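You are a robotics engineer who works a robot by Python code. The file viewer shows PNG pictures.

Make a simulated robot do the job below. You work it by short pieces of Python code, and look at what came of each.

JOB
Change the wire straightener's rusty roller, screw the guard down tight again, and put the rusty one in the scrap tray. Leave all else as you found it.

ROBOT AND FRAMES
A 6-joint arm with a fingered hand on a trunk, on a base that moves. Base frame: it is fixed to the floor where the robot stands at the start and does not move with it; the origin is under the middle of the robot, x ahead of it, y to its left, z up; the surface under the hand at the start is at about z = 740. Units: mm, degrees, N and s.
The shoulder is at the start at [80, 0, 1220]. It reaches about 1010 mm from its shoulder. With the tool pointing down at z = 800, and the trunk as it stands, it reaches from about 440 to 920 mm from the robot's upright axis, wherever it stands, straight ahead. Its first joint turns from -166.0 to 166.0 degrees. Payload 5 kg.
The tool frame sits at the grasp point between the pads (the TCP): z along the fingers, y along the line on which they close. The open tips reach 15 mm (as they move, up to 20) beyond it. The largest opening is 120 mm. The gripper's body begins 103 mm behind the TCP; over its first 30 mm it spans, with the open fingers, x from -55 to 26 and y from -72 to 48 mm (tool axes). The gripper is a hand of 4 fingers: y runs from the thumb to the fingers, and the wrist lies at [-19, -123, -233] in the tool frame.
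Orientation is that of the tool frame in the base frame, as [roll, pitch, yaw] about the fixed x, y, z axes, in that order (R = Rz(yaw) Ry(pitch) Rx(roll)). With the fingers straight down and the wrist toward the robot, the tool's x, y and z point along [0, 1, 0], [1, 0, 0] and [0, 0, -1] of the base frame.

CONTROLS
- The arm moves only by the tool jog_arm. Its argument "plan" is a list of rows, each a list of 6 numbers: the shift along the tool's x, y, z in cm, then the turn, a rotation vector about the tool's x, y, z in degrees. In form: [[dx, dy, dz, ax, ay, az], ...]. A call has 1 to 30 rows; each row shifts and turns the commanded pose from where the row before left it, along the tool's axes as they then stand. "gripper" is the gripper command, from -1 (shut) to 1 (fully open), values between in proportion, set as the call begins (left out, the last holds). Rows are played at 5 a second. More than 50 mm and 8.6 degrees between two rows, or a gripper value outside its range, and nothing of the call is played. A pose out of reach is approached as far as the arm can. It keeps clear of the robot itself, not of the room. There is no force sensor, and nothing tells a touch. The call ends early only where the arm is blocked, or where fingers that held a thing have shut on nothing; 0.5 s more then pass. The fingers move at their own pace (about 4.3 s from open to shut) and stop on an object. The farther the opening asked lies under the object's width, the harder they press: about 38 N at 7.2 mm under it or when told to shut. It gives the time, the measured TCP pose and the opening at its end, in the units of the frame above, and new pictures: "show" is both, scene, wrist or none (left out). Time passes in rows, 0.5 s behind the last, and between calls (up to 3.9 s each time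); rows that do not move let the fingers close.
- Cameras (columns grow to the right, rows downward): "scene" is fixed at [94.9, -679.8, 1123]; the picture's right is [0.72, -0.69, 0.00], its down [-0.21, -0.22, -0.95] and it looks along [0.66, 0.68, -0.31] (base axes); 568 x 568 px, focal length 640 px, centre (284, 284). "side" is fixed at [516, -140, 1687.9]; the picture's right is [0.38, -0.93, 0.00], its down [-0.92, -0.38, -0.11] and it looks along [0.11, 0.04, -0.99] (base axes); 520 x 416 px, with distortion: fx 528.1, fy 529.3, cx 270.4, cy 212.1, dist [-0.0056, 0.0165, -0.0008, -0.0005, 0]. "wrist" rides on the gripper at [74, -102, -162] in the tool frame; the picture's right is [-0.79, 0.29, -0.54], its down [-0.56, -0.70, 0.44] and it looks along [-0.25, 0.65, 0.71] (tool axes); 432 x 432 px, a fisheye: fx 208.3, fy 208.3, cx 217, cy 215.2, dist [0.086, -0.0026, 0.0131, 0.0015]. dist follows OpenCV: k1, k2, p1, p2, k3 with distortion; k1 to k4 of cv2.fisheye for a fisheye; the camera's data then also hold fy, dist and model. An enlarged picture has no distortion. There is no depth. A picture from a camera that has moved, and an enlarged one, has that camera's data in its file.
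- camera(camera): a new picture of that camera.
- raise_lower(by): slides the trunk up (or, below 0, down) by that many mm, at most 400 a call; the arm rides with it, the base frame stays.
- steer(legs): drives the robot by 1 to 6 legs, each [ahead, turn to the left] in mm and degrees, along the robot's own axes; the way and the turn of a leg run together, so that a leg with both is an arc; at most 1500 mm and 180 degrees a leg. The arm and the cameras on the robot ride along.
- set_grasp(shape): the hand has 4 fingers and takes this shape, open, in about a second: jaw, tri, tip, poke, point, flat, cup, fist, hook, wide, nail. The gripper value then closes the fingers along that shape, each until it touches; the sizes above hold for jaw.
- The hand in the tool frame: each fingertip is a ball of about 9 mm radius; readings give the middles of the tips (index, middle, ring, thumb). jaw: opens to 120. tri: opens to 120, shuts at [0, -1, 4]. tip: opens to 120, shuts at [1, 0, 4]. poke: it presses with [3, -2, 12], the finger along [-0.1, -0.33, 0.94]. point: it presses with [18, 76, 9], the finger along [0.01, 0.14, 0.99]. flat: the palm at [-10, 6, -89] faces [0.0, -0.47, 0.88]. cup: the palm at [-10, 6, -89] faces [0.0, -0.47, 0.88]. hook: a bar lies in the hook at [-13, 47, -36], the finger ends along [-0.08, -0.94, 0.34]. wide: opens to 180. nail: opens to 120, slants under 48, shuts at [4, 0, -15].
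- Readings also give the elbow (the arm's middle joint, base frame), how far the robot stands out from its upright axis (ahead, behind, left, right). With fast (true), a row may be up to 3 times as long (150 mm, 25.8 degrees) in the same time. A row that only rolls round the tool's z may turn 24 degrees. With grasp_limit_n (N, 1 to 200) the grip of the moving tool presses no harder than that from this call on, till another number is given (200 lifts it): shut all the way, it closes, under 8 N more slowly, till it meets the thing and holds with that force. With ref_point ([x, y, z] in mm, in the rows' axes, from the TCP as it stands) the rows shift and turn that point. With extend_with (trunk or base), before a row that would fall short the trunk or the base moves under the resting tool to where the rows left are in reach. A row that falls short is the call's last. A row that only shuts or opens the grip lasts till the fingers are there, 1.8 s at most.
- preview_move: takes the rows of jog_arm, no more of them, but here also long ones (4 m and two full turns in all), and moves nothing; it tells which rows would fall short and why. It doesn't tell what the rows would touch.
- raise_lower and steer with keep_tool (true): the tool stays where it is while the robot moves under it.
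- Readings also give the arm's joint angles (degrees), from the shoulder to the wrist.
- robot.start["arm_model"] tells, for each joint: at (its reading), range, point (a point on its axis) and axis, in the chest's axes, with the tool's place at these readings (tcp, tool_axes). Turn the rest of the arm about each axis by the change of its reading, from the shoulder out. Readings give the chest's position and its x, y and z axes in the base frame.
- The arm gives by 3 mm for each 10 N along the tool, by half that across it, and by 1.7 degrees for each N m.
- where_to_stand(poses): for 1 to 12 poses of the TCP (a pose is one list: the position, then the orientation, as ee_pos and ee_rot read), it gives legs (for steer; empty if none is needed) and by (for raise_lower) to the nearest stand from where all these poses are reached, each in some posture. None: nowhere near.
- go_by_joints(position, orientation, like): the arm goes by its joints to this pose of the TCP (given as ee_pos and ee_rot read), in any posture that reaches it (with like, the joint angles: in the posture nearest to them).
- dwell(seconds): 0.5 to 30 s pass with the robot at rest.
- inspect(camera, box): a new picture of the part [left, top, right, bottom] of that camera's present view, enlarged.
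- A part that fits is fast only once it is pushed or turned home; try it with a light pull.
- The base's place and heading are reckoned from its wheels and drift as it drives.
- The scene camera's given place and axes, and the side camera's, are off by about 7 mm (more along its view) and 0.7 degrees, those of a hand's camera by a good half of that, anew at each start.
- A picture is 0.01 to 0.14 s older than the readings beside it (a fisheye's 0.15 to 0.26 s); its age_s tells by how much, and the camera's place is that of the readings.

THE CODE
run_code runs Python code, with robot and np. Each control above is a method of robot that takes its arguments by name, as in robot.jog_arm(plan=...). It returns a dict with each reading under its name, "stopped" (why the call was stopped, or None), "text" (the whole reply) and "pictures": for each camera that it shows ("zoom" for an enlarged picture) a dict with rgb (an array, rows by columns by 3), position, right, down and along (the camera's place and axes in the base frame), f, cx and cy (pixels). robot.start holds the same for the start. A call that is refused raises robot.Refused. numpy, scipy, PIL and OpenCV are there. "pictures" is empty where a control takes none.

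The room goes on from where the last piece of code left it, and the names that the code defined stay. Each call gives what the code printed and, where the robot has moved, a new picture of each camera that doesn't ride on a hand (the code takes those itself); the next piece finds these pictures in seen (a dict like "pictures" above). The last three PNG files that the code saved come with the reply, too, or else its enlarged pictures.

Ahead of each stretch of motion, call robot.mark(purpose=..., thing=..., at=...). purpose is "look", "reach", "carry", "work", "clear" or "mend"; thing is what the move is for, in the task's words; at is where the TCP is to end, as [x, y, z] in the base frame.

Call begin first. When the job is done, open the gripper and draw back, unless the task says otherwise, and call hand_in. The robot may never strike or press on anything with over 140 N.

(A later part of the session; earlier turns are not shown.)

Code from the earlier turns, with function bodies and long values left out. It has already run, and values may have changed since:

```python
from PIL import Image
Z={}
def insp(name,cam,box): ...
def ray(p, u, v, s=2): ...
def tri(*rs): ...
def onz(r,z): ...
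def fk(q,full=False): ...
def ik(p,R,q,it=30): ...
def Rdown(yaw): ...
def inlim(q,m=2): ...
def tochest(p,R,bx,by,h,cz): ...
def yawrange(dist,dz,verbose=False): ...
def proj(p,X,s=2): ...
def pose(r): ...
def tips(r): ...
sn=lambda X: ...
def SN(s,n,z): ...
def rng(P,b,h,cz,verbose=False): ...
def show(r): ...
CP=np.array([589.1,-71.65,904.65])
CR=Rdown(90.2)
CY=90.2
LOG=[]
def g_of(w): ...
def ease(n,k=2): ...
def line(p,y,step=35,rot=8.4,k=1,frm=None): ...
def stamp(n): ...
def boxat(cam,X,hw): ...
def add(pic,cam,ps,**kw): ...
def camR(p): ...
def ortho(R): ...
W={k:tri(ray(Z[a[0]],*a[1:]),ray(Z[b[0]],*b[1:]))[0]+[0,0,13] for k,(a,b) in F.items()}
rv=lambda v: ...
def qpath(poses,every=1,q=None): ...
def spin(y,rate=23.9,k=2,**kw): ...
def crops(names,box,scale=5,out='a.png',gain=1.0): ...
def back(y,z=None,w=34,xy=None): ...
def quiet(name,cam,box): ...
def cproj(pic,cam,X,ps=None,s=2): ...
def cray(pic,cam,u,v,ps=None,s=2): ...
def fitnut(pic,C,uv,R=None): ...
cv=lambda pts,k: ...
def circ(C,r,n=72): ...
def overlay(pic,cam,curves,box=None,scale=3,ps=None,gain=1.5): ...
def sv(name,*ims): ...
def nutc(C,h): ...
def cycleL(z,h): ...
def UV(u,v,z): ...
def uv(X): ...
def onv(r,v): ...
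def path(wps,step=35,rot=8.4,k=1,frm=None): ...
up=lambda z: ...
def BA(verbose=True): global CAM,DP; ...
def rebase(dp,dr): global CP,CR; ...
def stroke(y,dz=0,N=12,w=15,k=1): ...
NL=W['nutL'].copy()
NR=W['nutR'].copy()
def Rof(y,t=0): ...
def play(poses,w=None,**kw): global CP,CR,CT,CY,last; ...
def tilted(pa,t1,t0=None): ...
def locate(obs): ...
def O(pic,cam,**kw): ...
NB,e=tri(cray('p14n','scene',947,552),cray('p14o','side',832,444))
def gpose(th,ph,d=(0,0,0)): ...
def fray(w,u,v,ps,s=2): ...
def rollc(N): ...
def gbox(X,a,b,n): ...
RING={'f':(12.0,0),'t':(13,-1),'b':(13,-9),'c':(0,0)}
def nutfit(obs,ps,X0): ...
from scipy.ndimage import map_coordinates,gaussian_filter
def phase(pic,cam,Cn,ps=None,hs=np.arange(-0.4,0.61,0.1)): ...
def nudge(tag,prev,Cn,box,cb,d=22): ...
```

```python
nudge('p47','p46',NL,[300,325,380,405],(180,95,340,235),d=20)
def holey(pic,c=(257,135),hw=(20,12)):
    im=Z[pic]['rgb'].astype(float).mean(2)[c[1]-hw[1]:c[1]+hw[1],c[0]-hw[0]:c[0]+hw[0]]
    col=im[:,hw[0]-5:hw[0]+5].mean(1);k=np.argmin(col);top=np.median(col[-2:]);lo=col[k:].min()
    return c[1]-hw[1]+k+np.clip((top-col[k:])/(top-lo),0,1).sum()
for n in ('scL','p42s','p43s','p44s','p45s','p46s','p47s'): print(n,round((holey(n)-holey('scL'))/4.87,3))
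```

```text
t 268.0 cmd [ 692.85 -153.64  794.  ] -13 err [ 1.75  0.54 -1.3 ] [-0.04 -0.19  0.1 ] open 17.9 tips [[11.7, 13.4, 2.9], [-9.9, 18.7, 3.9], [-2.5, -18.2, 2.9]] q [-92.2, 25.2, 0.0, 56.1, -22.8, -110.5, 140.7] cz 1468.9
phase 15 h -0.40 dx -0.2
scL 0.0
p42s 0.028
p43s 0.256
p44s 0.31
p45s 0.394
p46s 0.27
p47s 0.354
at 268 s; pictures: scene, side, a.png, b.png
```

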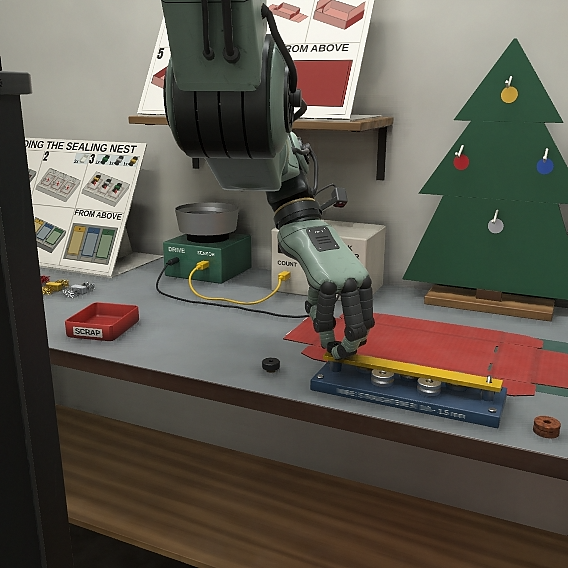

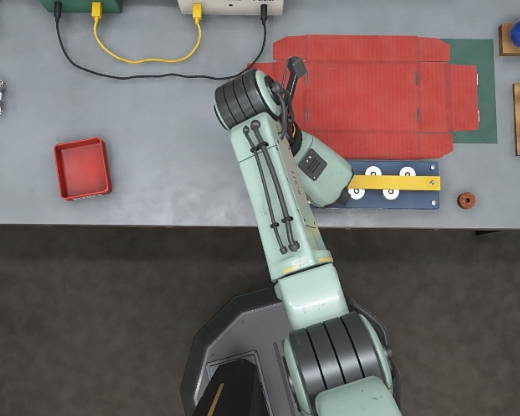

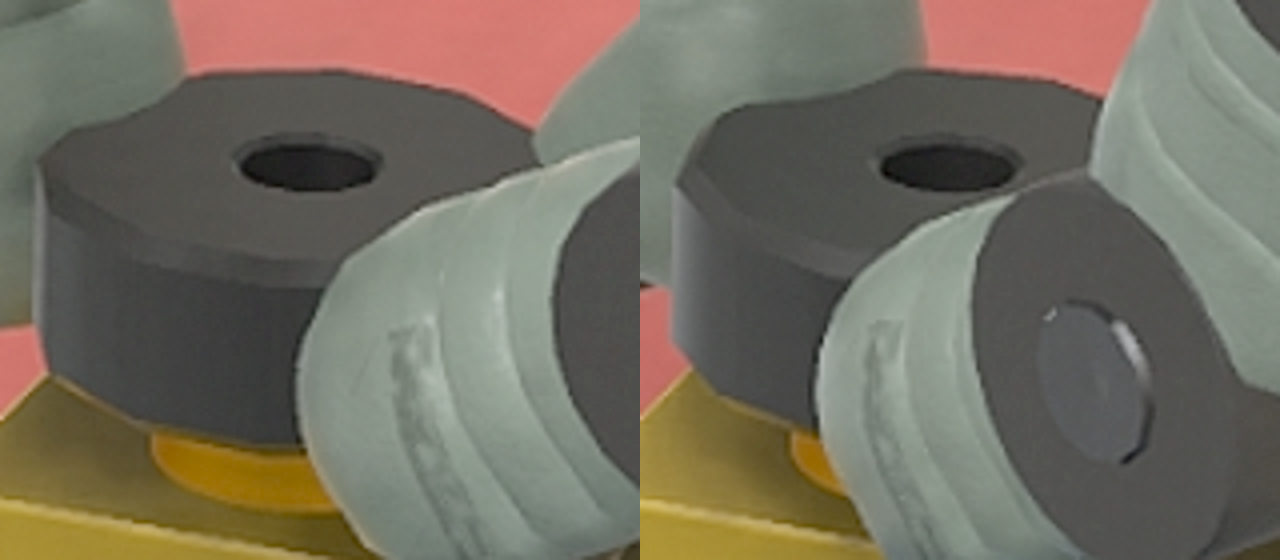

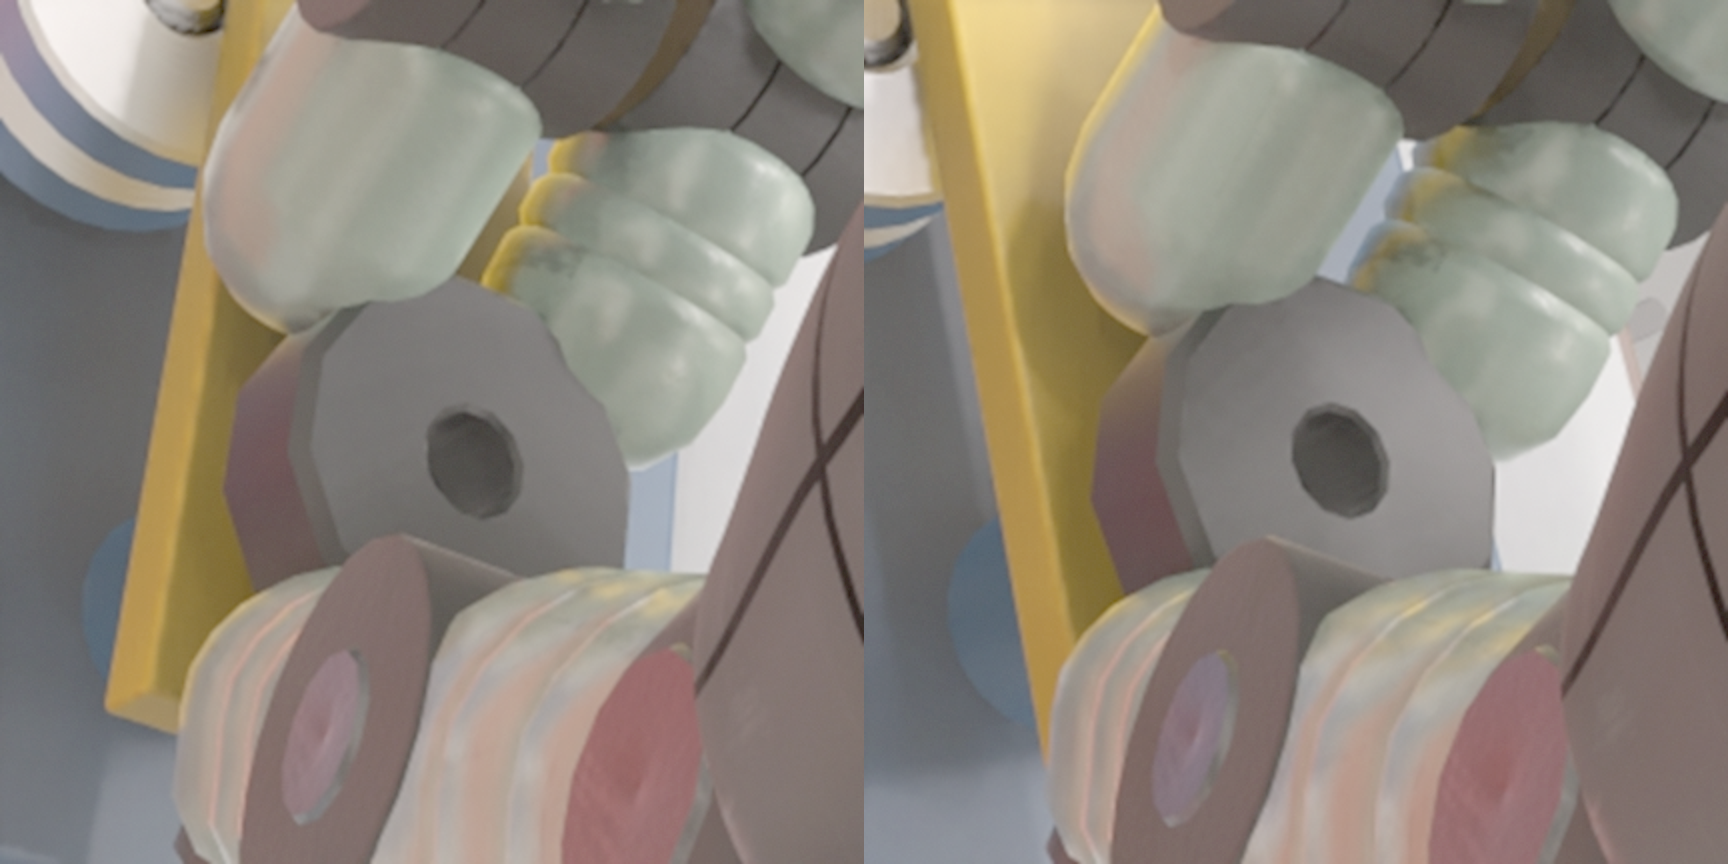

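```python
def edgey(pic,x0,x1,y0,y1,sign=1,ch=None):
    im=Z[pic]['rgb'].astype(float);im=im.mean(2) if ch is None else im[...,ch]
    col=im[y0:y1,x0:x1].mean(1);g=sign*np.diff(col);k=np.argmax(g);a=max(k-1,0);w=np.clip(g[a:k+2],0,None)
    return y0+1+(np.arange(a,a+len(w))*w).sum()/w.sum()
for n in ('scL','p42s','p43s','p44s','p45s','p46s','p47s'):
    print(n,'hole front',round((edgey(n,250,264,137,147)-edgey('scL',250,264,137,147))/4.87,3),'hole back',round((edgey(n,250,264,126,136,-1)-edgey('scL',250,264,126,136,-1))/4.87,3),'guard lower edge',round(edgey(n,330,340,265,290,-1,0),2))
crops(['scL','p42s','p44s','p47s'],(235,120,280,150),8,gain=2)
for l in LOG[-8:]: print(l[1],l[3])
```

```text
scL hole front 0.0 hole back 0.0 guard lower edge 277.03
p42s hole front -0.05 hole back -0.089 guard lower edge 276.01
p43s hole front -0.019 hole back -0.062 guard lower edge 276.06
p44s hole front 0.015 hole back -0.611 guard lower edge 275.97
p45s hole front 0.12 hole back -0.595 guard lower edge 276.1
p46s hole front 0.182 hole back 0.133 guard lower edge 276.21
p47s hole front 0.198 hole back 0.146 guard lower edge 276.57
278.0 [ 0.48  0.17 -0.4 ]
278.0 [ 0.09  0.11 -0.5 ]
95.0 [ 0.32 -0.17 -0.5 ]
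73 [-0.18 -0.26 -0.6 ]
51 [ 0.06 -0.56 -0.4 ]
27 [-0.04 -0.58 -0.2 ]
7 [ 0.02 -0.2  -0.1 ]
-13 [-0.04 -0.19  0.1 ]
at 268 s; pictures: a.png
```

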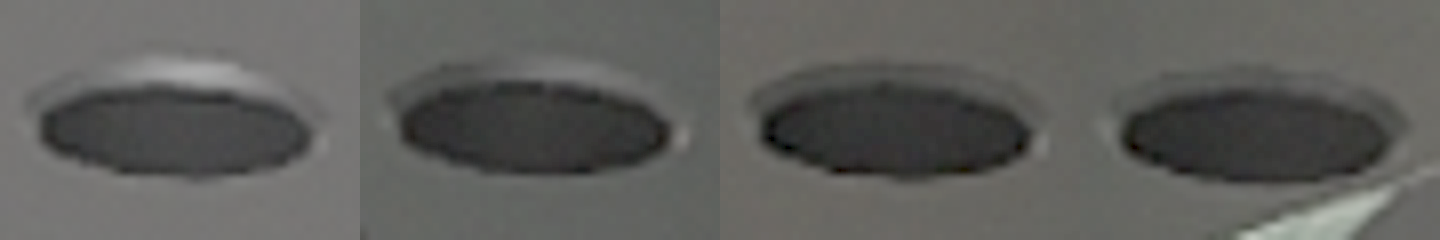

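```python
robot.mark(purpose='clear',thing="guard's left thumb nut",at=[float(v) for v in CP+up(22)])
P0=CP.copy()
pa=[(P0,CY),(P0+up(2),CY+8)]
pa+=[(P0+up(2),CY+a) for a in (26,49,70)]+[(P0+up(9),CY+78),(P0+up(22),CY+86)]
play(pa,w=36)
rebase([-0.5,0.6,-0.3],[0,-0.1,-0.3])
YB=155.6;GB=np.r_[NB[:2],755.0]
robot.mark(purpose='reach',thing="guard's right thumb nut",at=[float(v) for v in GB])
pa=path([(UV(-150,-4,818),112),(UV(-188,-8,798),143),(GB+up(18),YB)],step=25)
play(pa)
insp('p48s','scene',[235,300,365,430])
insp('p48h','side',boxat('side',CP+CR@[-15,-15,-150],30))
insp('p48w','wrist',[160,205,260,305])
quiet('p48l','scene',[300,325,380,405]);print(phase('p48l','scene',NL),(edgey('p48l',250,264,137,147)-edgey('scL',250,264,137,147))/4.87)
```

```text
t 270.7 cmd [ 692.85 -153.64  816.  ] 73 err [ 1.55 -1.56  0.6 ] [-0.19  0.06 -0.2 ] open 36.4 tips [[10.5, 26.4, 4.8], [-11.1, 26.7, 3.8], [-0.7, -28.7, 3.2]] q [-92.5, -1.6, 0.0, 96.2, -31.7, -75.1, 60.6] cz 1468.9
t 273.3 cmd [649.73 -70.09 773.  ] 155.6 err [ 0.47  0.09 -0.7 ] [-0.02  0.45  0.  ] open 36.4 tips [[10.5, 26.4, 4.8], [-11.1, 26.7, 3.8], [-0.7, -28.7, 3.2]] q [-81.5, 0.2, 0.0, 86.8, 24.8, -58.6, -43.7] cz 1469.0
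p48s 2795.0 214.1 -69.9 (568, 568, 3)
p48h 4572.6 220.1 572.1 (417, 520, 3)
p48w 843.9 246.9 42.4 (432, 432, 3)
phase 16 h -0.20 dx -0.2 0.030892994290620177
at 273 s; pictures: scene, side, p48s.png, p48h.png, p48w.png
```

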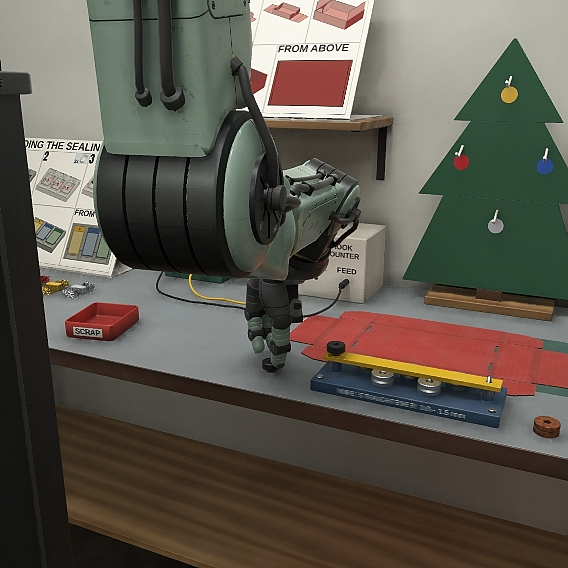

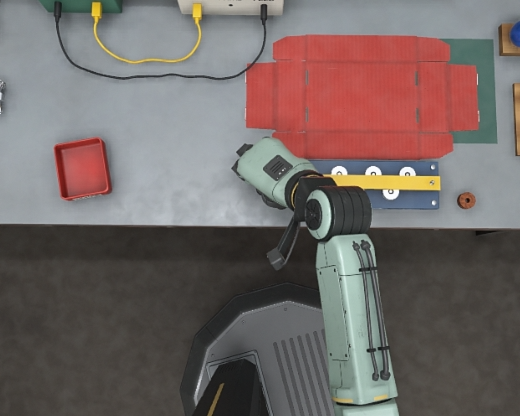

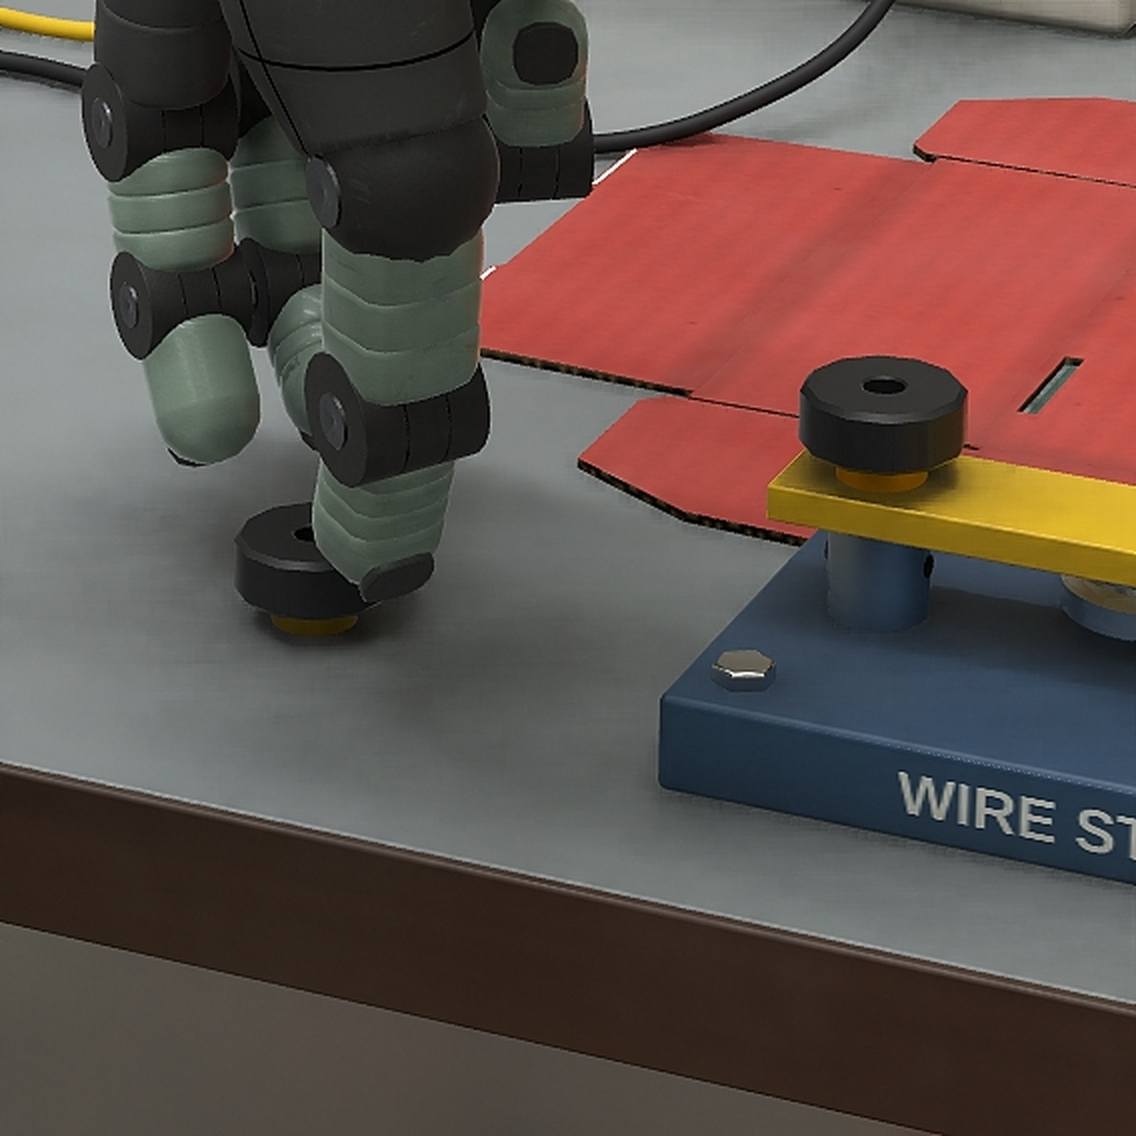

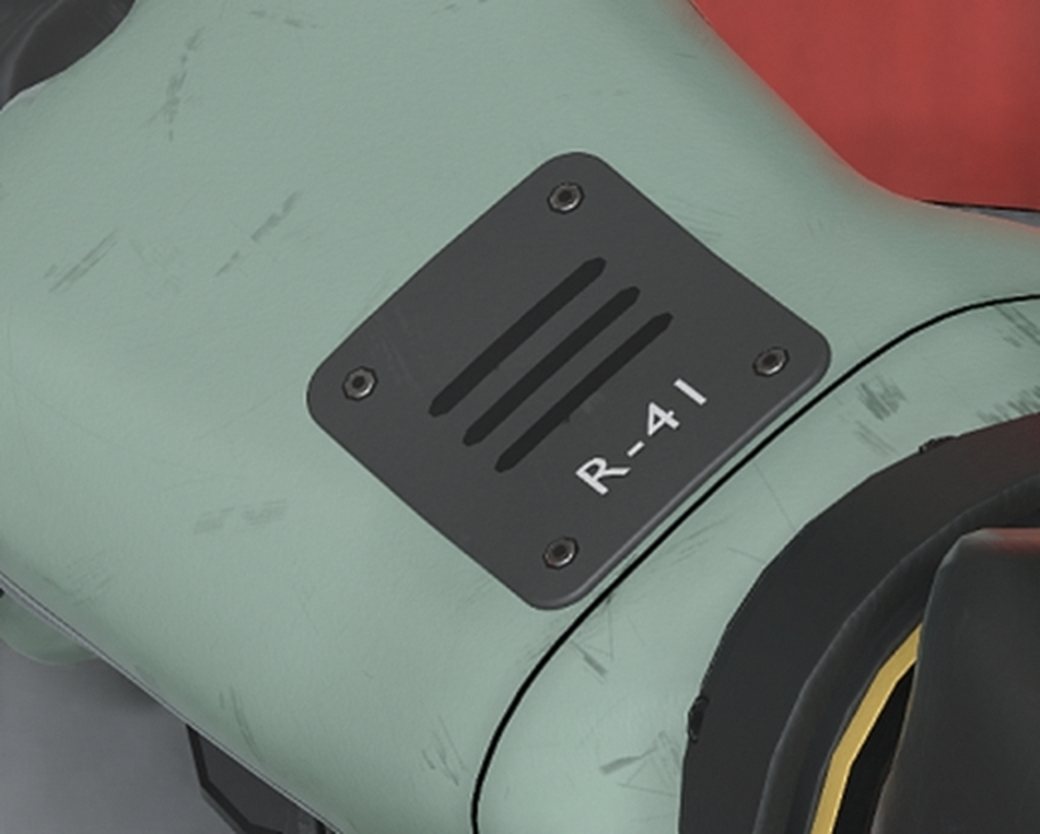

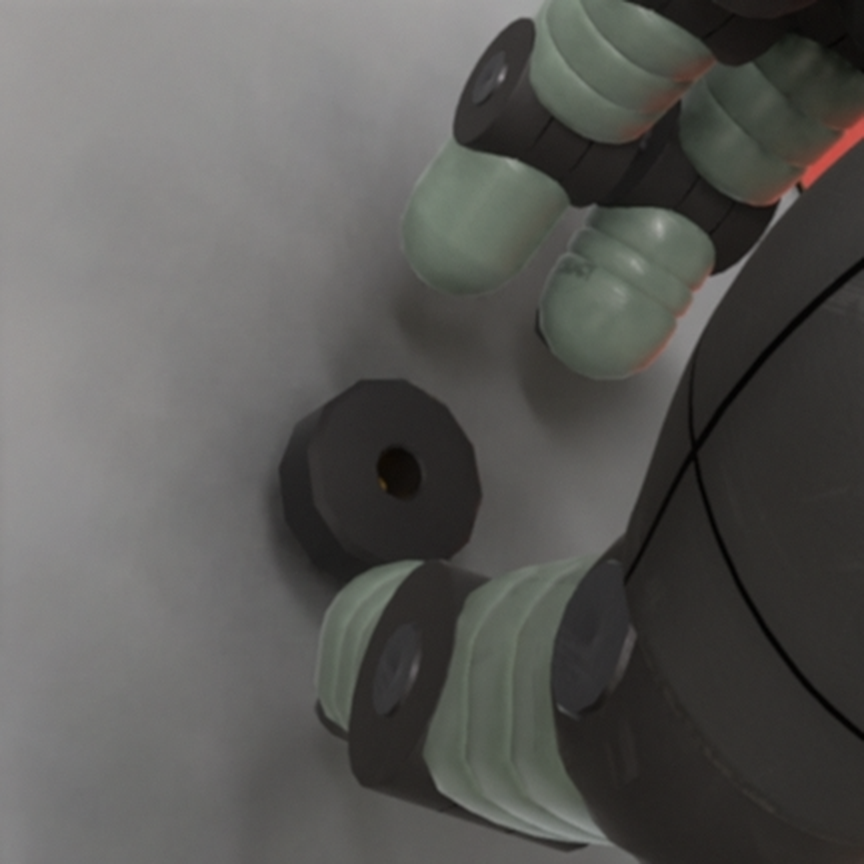

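```python
def collar(pic):
    im=Z[pic]['rgb'].astype(float);r=im[...,1]/(im[...,0]+1)
    out=[]
    for x in range(276,286):
        col=gaussian_filter(r[205:226,x],0.7);g=np.diff(col);k=np.argmax(g);a=max(k-2,0);w=np.clip(g[a:k+3],0,None)
        out.append(206+(np.arange(a,a+len(w))*w).sum()/w.sum())
    return np.array(out)
c0=collar('scL')
for n in ('p6s','p40s','p41s','p42s','p43s','p44s','p48l'): print(n,np.round(np.median(c0-collar(n))/4.87,2))
print('p6s',phase('p6s','scene',NL,hs=np.arange(0.3,1.0,0.1)),'p41s',phase('p41s','scene',NL,hs=np.arange(0.1,0.8,0.1)))
crops(['scL','p6s','p41s','p48l'],(250,100,330,230),5,gain=1.6)
```

```text
p6s 0.6
p40s 1.12
p41s 0.42
p42s 0.04
p43s -0.02
p44s -0.0
p48l -0.03
p6s phase 12 h 0.60 dx -0.2 p41s phase 25 h 0.40 dx -0.2
at 273 s; pictures: a.png
```

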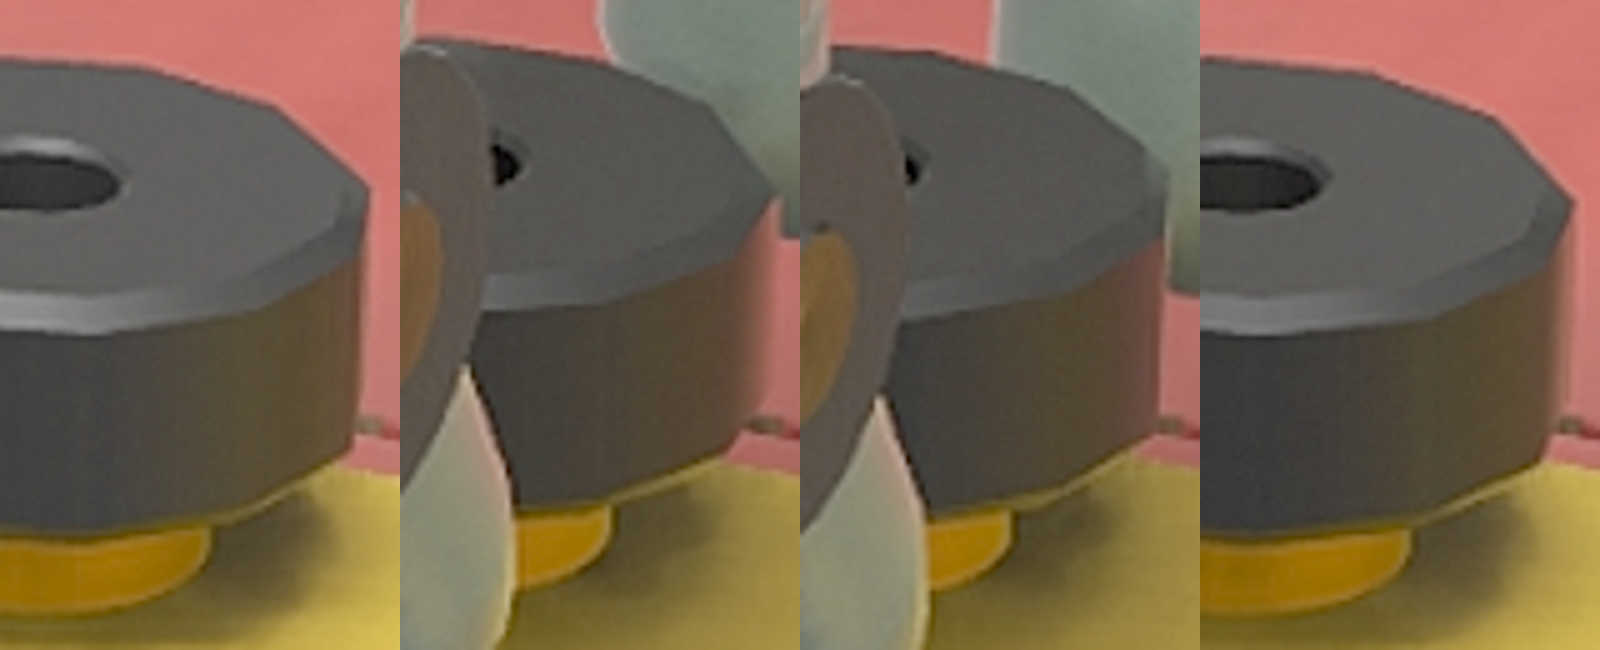

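```python
x,ps=locate(O('p48h','side',HA=(359,383),HB=(565,196),HC=(560,551),HD=(770,361))+O('p48w','wrist',nB=(401,471))+O('p48s','scene',T0=(205,410)))
rebase(x[:3],0.4*x[3:])
play([(GB+up(z),YB) for z in (13,6,2,0)],w=33)
play([(GB,YB)],w=15,grasp_limit_n=12)
assert 15.5<last['opening']<25
HV=np.r_[NR[:2],805.5];YL=250
robot.mark(purpose='carry',thing="guard's right thumb nut",at=[float(NR[0]),float(NR[1]),798.0])
pa=[(GB+up(z),YB) for z in (3,12)]
pa+=path([(UV(-180,-8,805),163),(UV(-125,-6,826),178),(UV(40,-1,820),233),(UV(94,0,811),248),(HV+up(2),YL)],step=30,frm=pa[-1])+[(HV,YL)]
print([uv(p[0]).round() for p in pa[:9]])
play(pa)
quiet('p49v','scene',[470,345,510,385]);quiet('p49u','wrist',[196,234,238,276])
quiet('p49h','side',boxat('side',CP+CR@[-15,-15,-150],30));quiet('p49t','scene',boxat('scene',CP+CR@[-15,-15,-135],30))
quiet('p49w','wrist',[160,205,260,305])
def side_by_side(names,out,gains):
    ims=[]
    for n,g in zip(names,gains):
        im=Image.fromarray(Z[n]['rgb']);im=np.array(im.resize((im.width*2,im.height*2),Image.BICUBIC)).astype(float);ims.append((255*(im/255)**(1/g)).astype(np.uint8))
    H=max(i.shape[0] for i in ims);sv(out,*[np.pad(i,((0,H-i.shape[0]),(0,0),(0,0))) for i in ims])
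crops(['p49h'],(0,0,520,417),2,'a.png');crops(['p49t'],(0,0,568,568),2,'b.png');crops(['p49w'],(0,0,432,432),2,'c.png',1.3)
```

```text
HA 0.25   HB 0.17   HC 0.09   HD 0.12   nB 0.72   T0 3.1
offset [ 1.76 -0.23  0.84  0.09  0.02 -0.02] reading [ 0.47  0.09 -0.7  -0.02  0.45  0.  ]
t 274.3 cmd [649.73 -70.09 755.  ] 155.6 err [-0.63 -2.01 -1.4 ] [ 0.12  0.5  -0.1 ] open 33.2 tips [[10.7, 25.0, 5.3], [-10.6, 26.1, 4.6], [0.4, -27.4, 3.7]] q [-81.7, 0.4, 0.0, 83.7, 25.5, -55.7, -44.8] cz 1469.1
t 275.8 cmd [649.73 -70.09 755.  ] 155.6 err [-2.43 -2.31 -1.1 ] [-0.07  0.58 -0.1 ] open 19.5 tips [[11.7, 15.8, 3.9], [-11.9, 18.4, 4.4], [0.2, -20.1, 4.1]] q [-81.7, 0.3, 0.0, 83.7, 25.3, -55.9, -44.6] cz 1468.8
[array([-194.,   -8.,  758.]), array([-194.,   -8.,  767.]), array([-191.,   -8.,  781.]), array([-180.,   -8.,  805.]), array([-156.,   -7.,  819.]), array([-129.,   -6.,  826.]), array([-104.,   -5.,  826.]), array([-80.,  -4., 826.]), array([-58.,  -4., 825.])]
t 279.5 cmd [ 768.66 -338.7   805.5 ] 250 err [-2.96 -0.3  -1.2 ] [ 0.01  0.32 -0.3 ] open 19.5 tips [[11.7, 15.8, 3.9], [-10.4, 16.9, 4.3], [0.2, -20.1, 4.1]] q [-53.2, 39.0, 0.0, 33.3, 13.4, -107.2, -158.6] cz 1468.8
at 279 s; pictures: scene, side, a.png, b.png, c.png
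```

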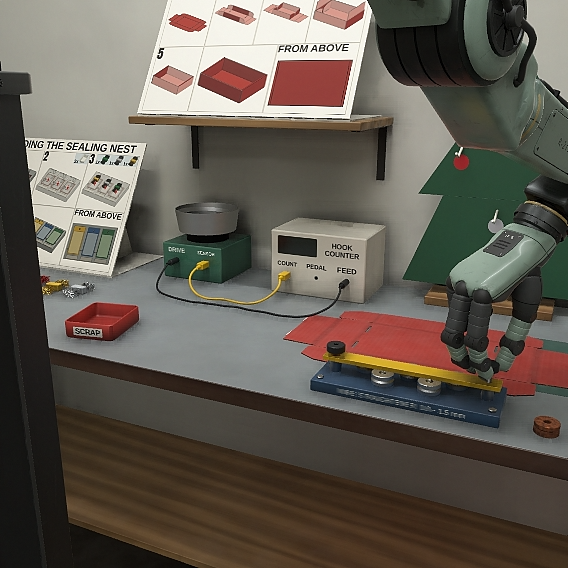

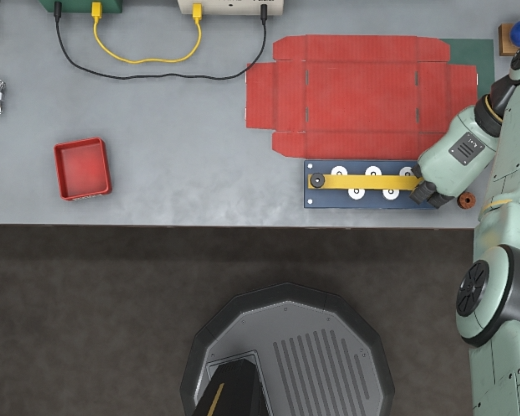

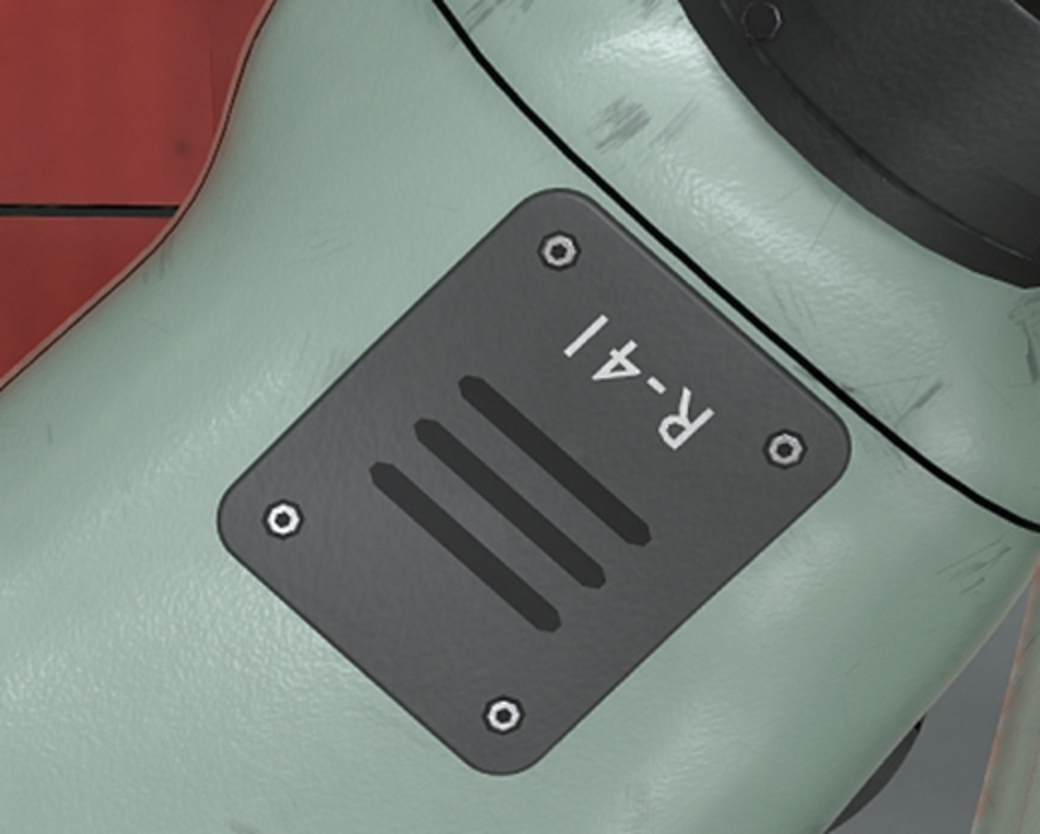

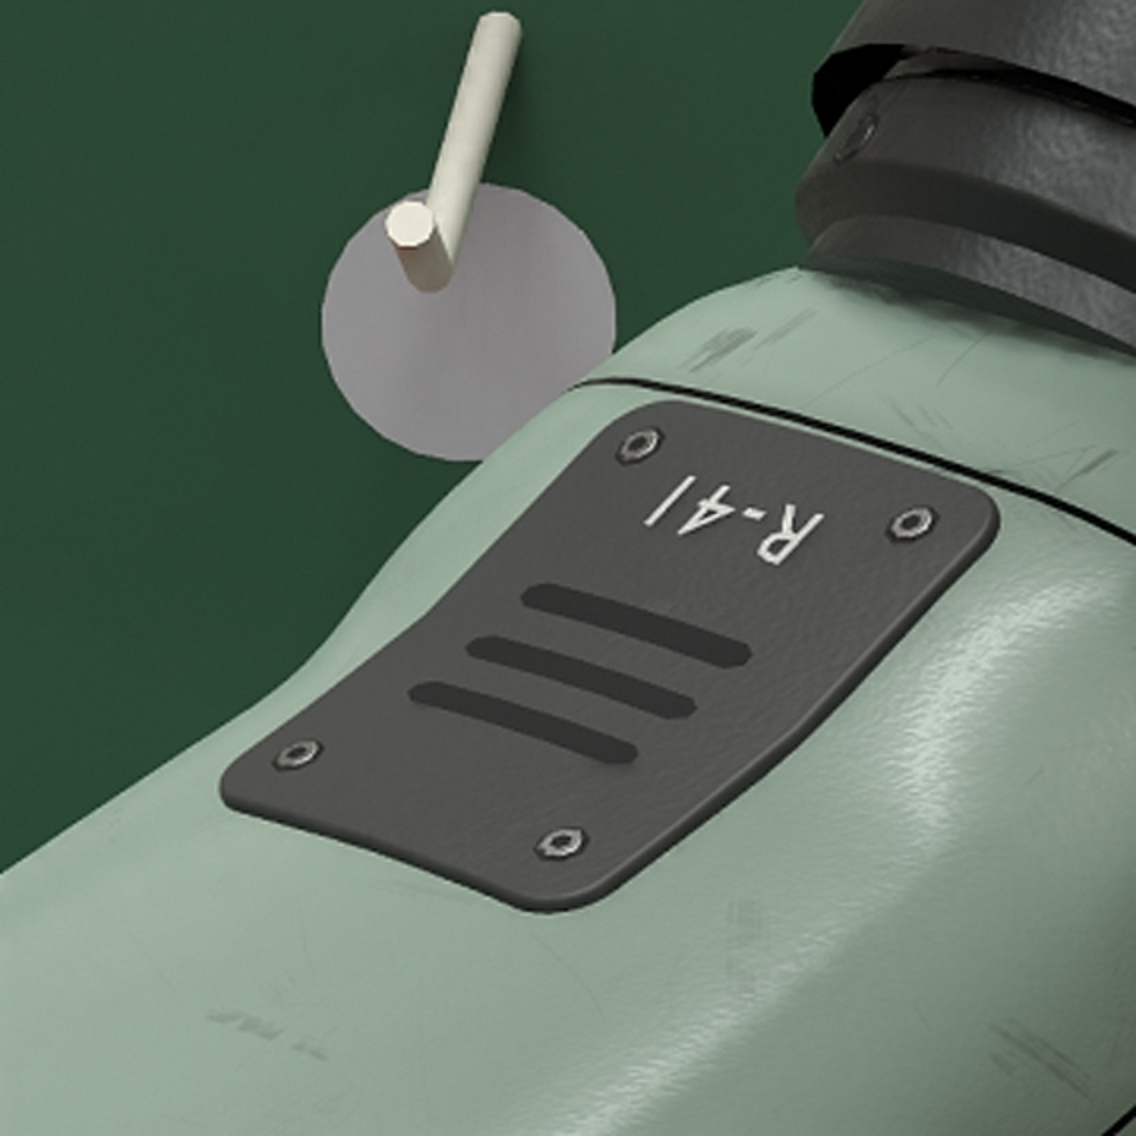

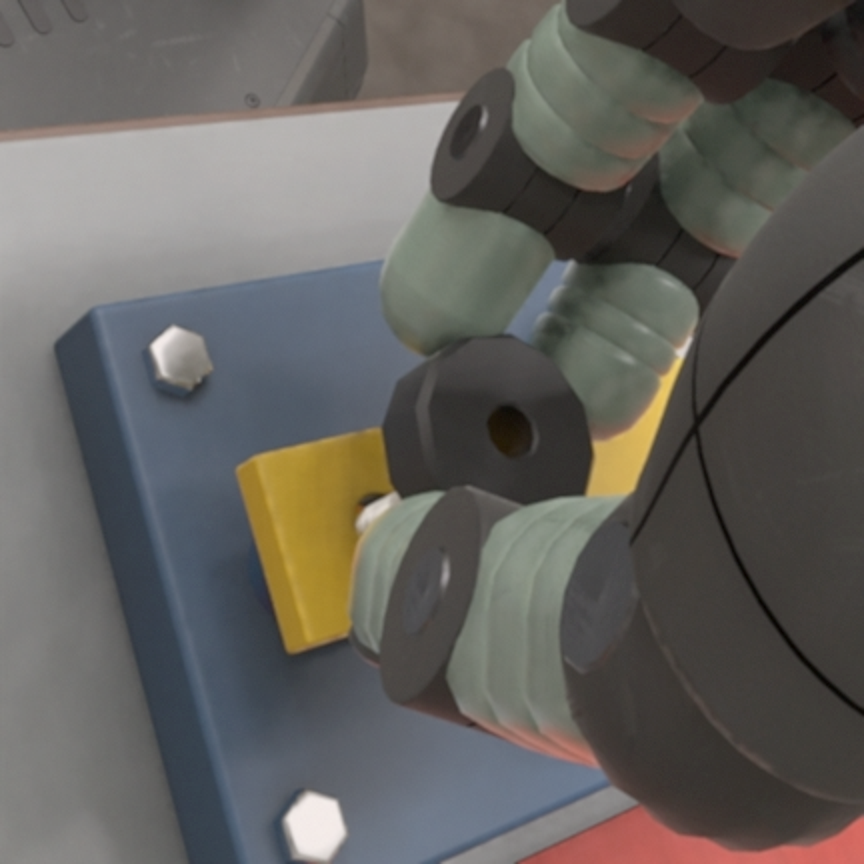

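```python
crops(['p49v'],(0,0,568,568),2,'a.png',1.8);crops(['p49u'],(0,0,432,432),2,'b.png',2.2)
```

```text
at 279 s; pictures: a.png, b.png
```

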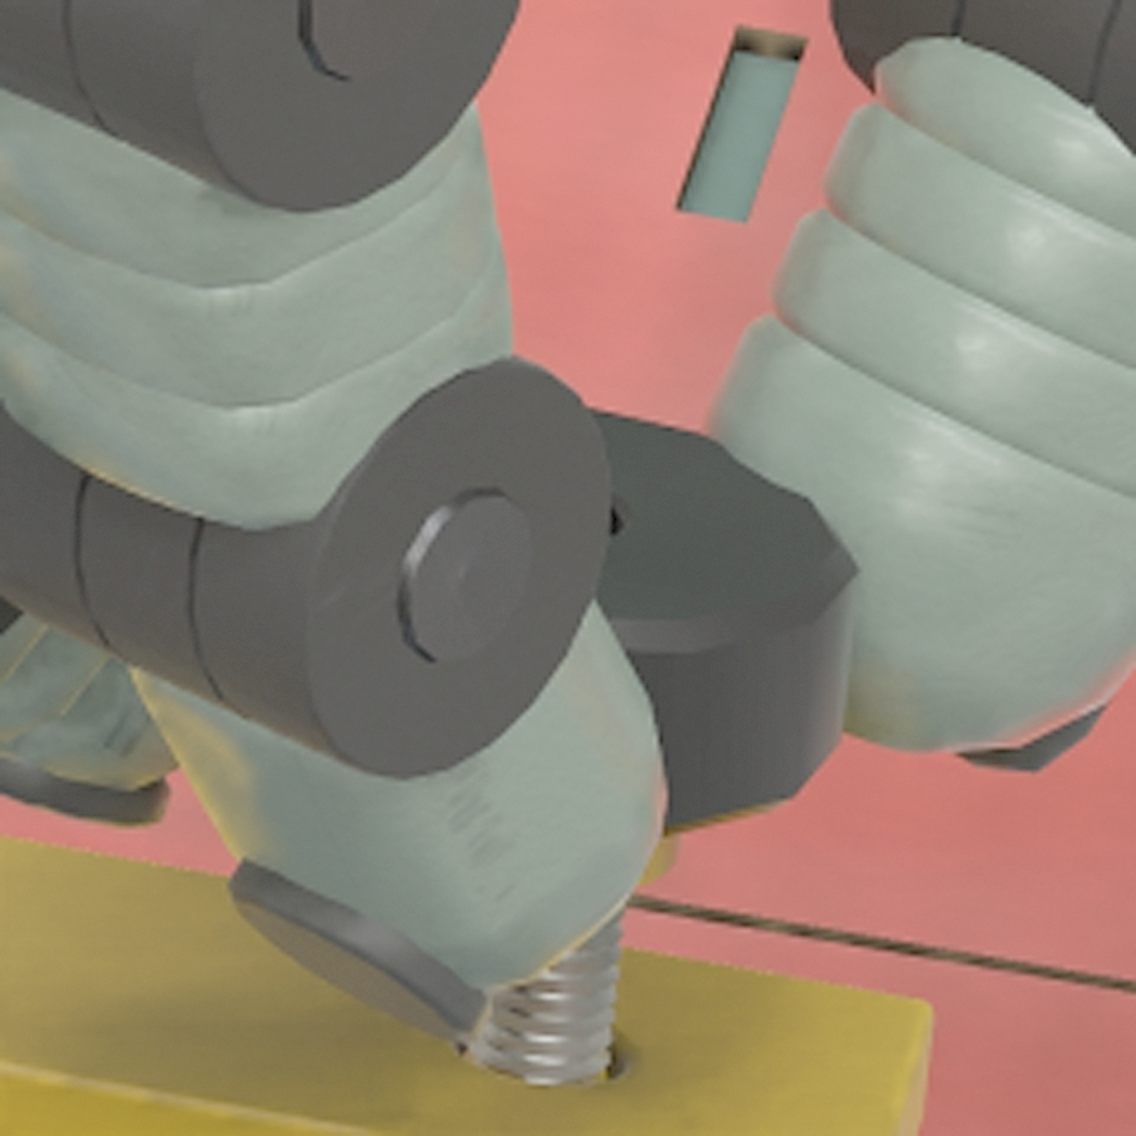

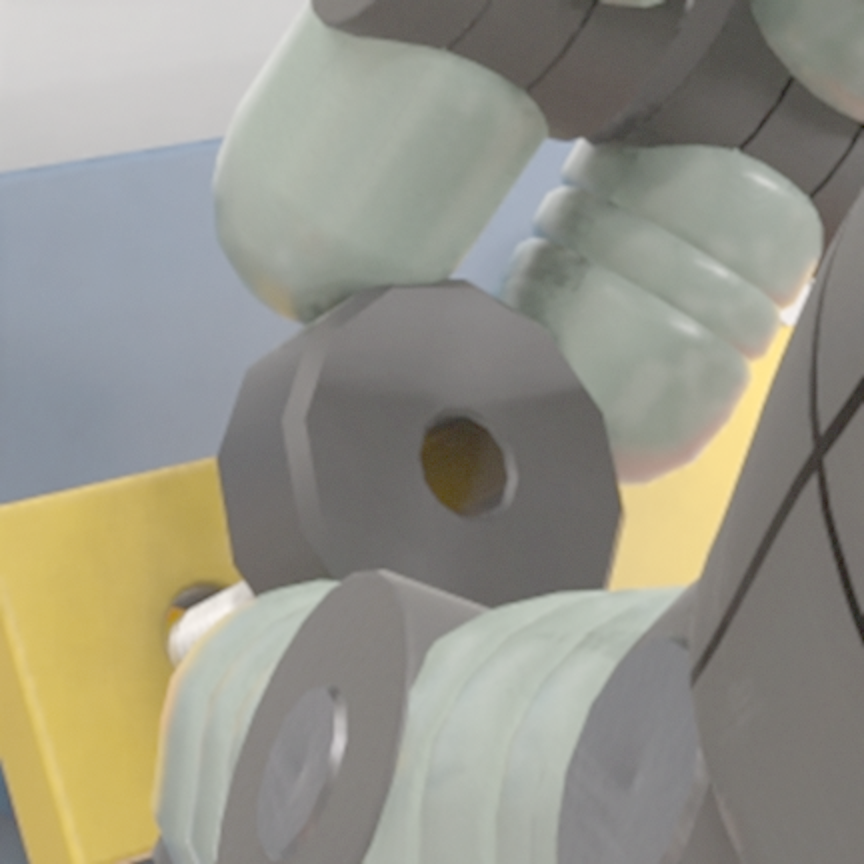

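```python
import inspect as _i
x,ps=locate(O('p49h','side',HA=(504,715),HB=(283,519),HC=(786,449),HD=(559,250))+O('p49t','scene',HA=(562,842),HB=(298,752),HC=(912,522),HD=(639,443))+O('p49w','wrist',boltFR=(181,356),boltBR=(316,826)))
print(x,ps)
```

```text
   HA 0.18   HB 0.05   HC 0.06   HD 0.11   HA 0.52   HB 0.43   HC 0.05   HD 0.1   boltFR 0.89   boltBR 0.14
offset [-4.73  0.53 -1.46  0.75  0.74 -0.4 ] reading [-2.96 -0.3  -1.2   0.01  0.32 -0.3 ]
[-4.73  0.53 -1.46  0.75  0.74 -0.4 ] (array([ 763.93, -338.17,  804.04]), array([[-0.35, -0.94, -0.01],
       [-0.94,  0.35,  0.01],
       [-0.01,  0.02, -1.  ]]))
at 279 s; pictures: none, as the robot has not moved
```

```python
obsN=[('p49v','scene','t',858,570),('p49v','scene','t',812,622),('p49v','scene','t',712,650),('p49v','scene','b',795,797),('p49v','scene','b',842,735),('p49v','scene','f',808,498),('p49v','scene','f',706,435)]
obsN+=[('p49u','wrist','t',*q) for q in [(622,510),(602,415),(548,330),(283,420),(297,522)]]+[('p49u','wrist','b',*q) for q in [(218,460),(247,372),(235,560)]]+[('p49u','wrist','c',466,465)]
p,bot=nutfit(obsN,ps,ps[0]);print(bot,bot-W['studR'],RING)
print([k for k in Z if k.startswith('p49') or k.startswith('p48')])
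for l in LOG[-14:]: print(l[0],l[1],l[2],l[3])
import shutil
for n in ('p49v','p49u','p49w'):
    Image.open(n+'.png').save('v_'+n+'.png')
```

```text
fit [ 764.83 -338.41  805.57    3.15    1.82   26.72] res [0.11 0.19 1.07 0.77 0.66 0.78 0.62 0.45 0.11 0.24 0.98 0.95 0.73 0.52 0.88 0.5 ]
[ 764.35 -337.59  790.6 ] [-4.31  1.11  4.3 ] {'f': (12.0, 0), 't': (13, -1), 'b': (13, -9), 'c': (0, 0)}
['p48s', 'p48h', 'p48w', 'p48l', 'p49v', 'p49u', 'p49h', 'p49t', 'p49w']
[ 692.85 -153.64  794.2 ] -34.0 [-0.55  0.44 -0.3 ] [-0.75 -0.21 -0.6 ]
[ 692.85 -153.64  794.  ] 278.0 [-1.25 -0.56  0.7 ] [ 0.48  0.17 -0.4 ]
[ 692.85 -153.64  794.  ] 278.0 [-0.05 -0.76  0.8 ] [ 0.09  0.11 -0.5 ]
[ 692.85 -153.64  794.  ] 95.0 [-2.35  0.04 -0.2 ] [ 0.32 -0.17 -0.5 ]
[ 692.85 -153.64  794.  ] 73 [-2.45  2.14 -0.7 ] [-0.18 -0.26 -0.6 ]
[ 692.85 -153.64  794.  ] 51 [-0.85  2.44 -0.6 ] [ 0.06 -0.56 -0.4 ]
[ 692.85 -153.64  794.  ] 27 [ 0.05  1.44 -0.1 ] [-0.04 -0.58 -0.2 ]
[ 692.85 -153.64  794.  ] 7 [ 0.65  1.54 -1.4 ] [ 0.02 -0.2  -0.1 ]
[ 692.85 -153.64  794.  ] -13 [ 1.75  0.54 -1.3 ] [-0.04 -0.19  0.1 ]
[ 692.85 -153.64  816.  ] 73 [ 1.55 -1.56  0.6 ] [-0.19  0.06 -0.2 ]
[649.73 -70.09 773.  ] 155.6 [ 0.47  0.09 -0.7 ] [-0.02  0.45  0.  ]
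[649.73 -70.09 755.  ] 155.6 [-0.63 -2.01 -1.4 ] [ 0.12  0.5  -0.1 ]
[649.73 -70.09 755.  ] 155.6 [-2.43 -2.31 -1.1 ] [-0.07  0.58 -0.1 ]
[ 768.66 -338.7   805.5 ] 250 [-2.96 -0.3  -1.2 ] [ 0.01  0.32 -0.3 ]
Traceback (most recent call last):
  File "code83", line 8, in <module>
    Image.open(n+'.png').save('v_'+n+'.png')
    ~~~~~~~~~~^^^^^^^^^^
FileNotFoundError: [Errno 2] No such file or directory: 'p49v.png'
at 279 s; pictures: none, as the robot has not moved
```

```python
def show(n,gain=1.3):
    im=Image.fromarray(Z[n]['rgb']);im=np.array(im.resize((im.width*2,im.height*2),Image.LANCZOS)).astype(float)
    Image.fromarray((255*(im/255)**(1/gain)).astype(np.uint8)).save('v_'+n+'.png')
for n in ('p49v','p49u','p49w'): show(n)
print({k:v for k,v in W.items()})
```

```text
{'nutL': array([ 692.85, -153.64,  793.43]), 'nutR': array([ 768.66, -338.7 ,  793.48]), 'rust': array([ 728.39, -279.69,  771.3 ]), 'roll': array([ 705.6 , -224.05,  771.25]), 'gFL': array([ 675.83, -144.65,  778.18]), 'gFR': array([ 763.41, -357.02,  778.19]), 'gBR': array([ 785.35, -348.22,  778.14]), 'boltFL': array([ 659.39, -156.63,  758.28]), 'boltFR': array([ 742.91, -359.97,  758.32]), 'new': array([ 841.09, -410.53,  753.56]), 'bFL': array([ 645.94, -152.5 ,  754.61]), 'bFR': array([ 738.02, -373.66,  754.61]), 'bBR': array([ 815.88, -341.49,  754.89]), 'HA': array([  -4.49,   -0.91, -137.15]), 'HB': array([ -28.67,   -1.  , -137.03]), 'HC': array([  -4.49,  -25.82, -155.09]), 'HD': array([ -28.64,  -25.83, -154.99]), 'boltBL': array([ 718.76, -132.2 ,  758.23]), 'gBL': array([ 698.11, -135.39,  778.14]), 'rBL': array([ 722.28, -185.01,  771.25]), 'rBM': array([ 744.92, -240.6 ,  771.28]), 'boltBR': array([ 802.07, -336.1 ,  758.31]), 'rBR': array([ 767.65, -296.09,  771.26]), 'hole':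 array([ 811.36, -315.81,  776.82]), 'studR': array([ 768.66, -338.7 ,  786.3 ]), 'studL': array([ 692.85, -153.64,  786.3 ]), 'nA': array([599.35,  47.4 , 754.36]), 'nB': array([649.73, -70.09, 754.39])}
at 279 s; pictures: v_p49v.png, v_p49u.png, v_p49w.png
```

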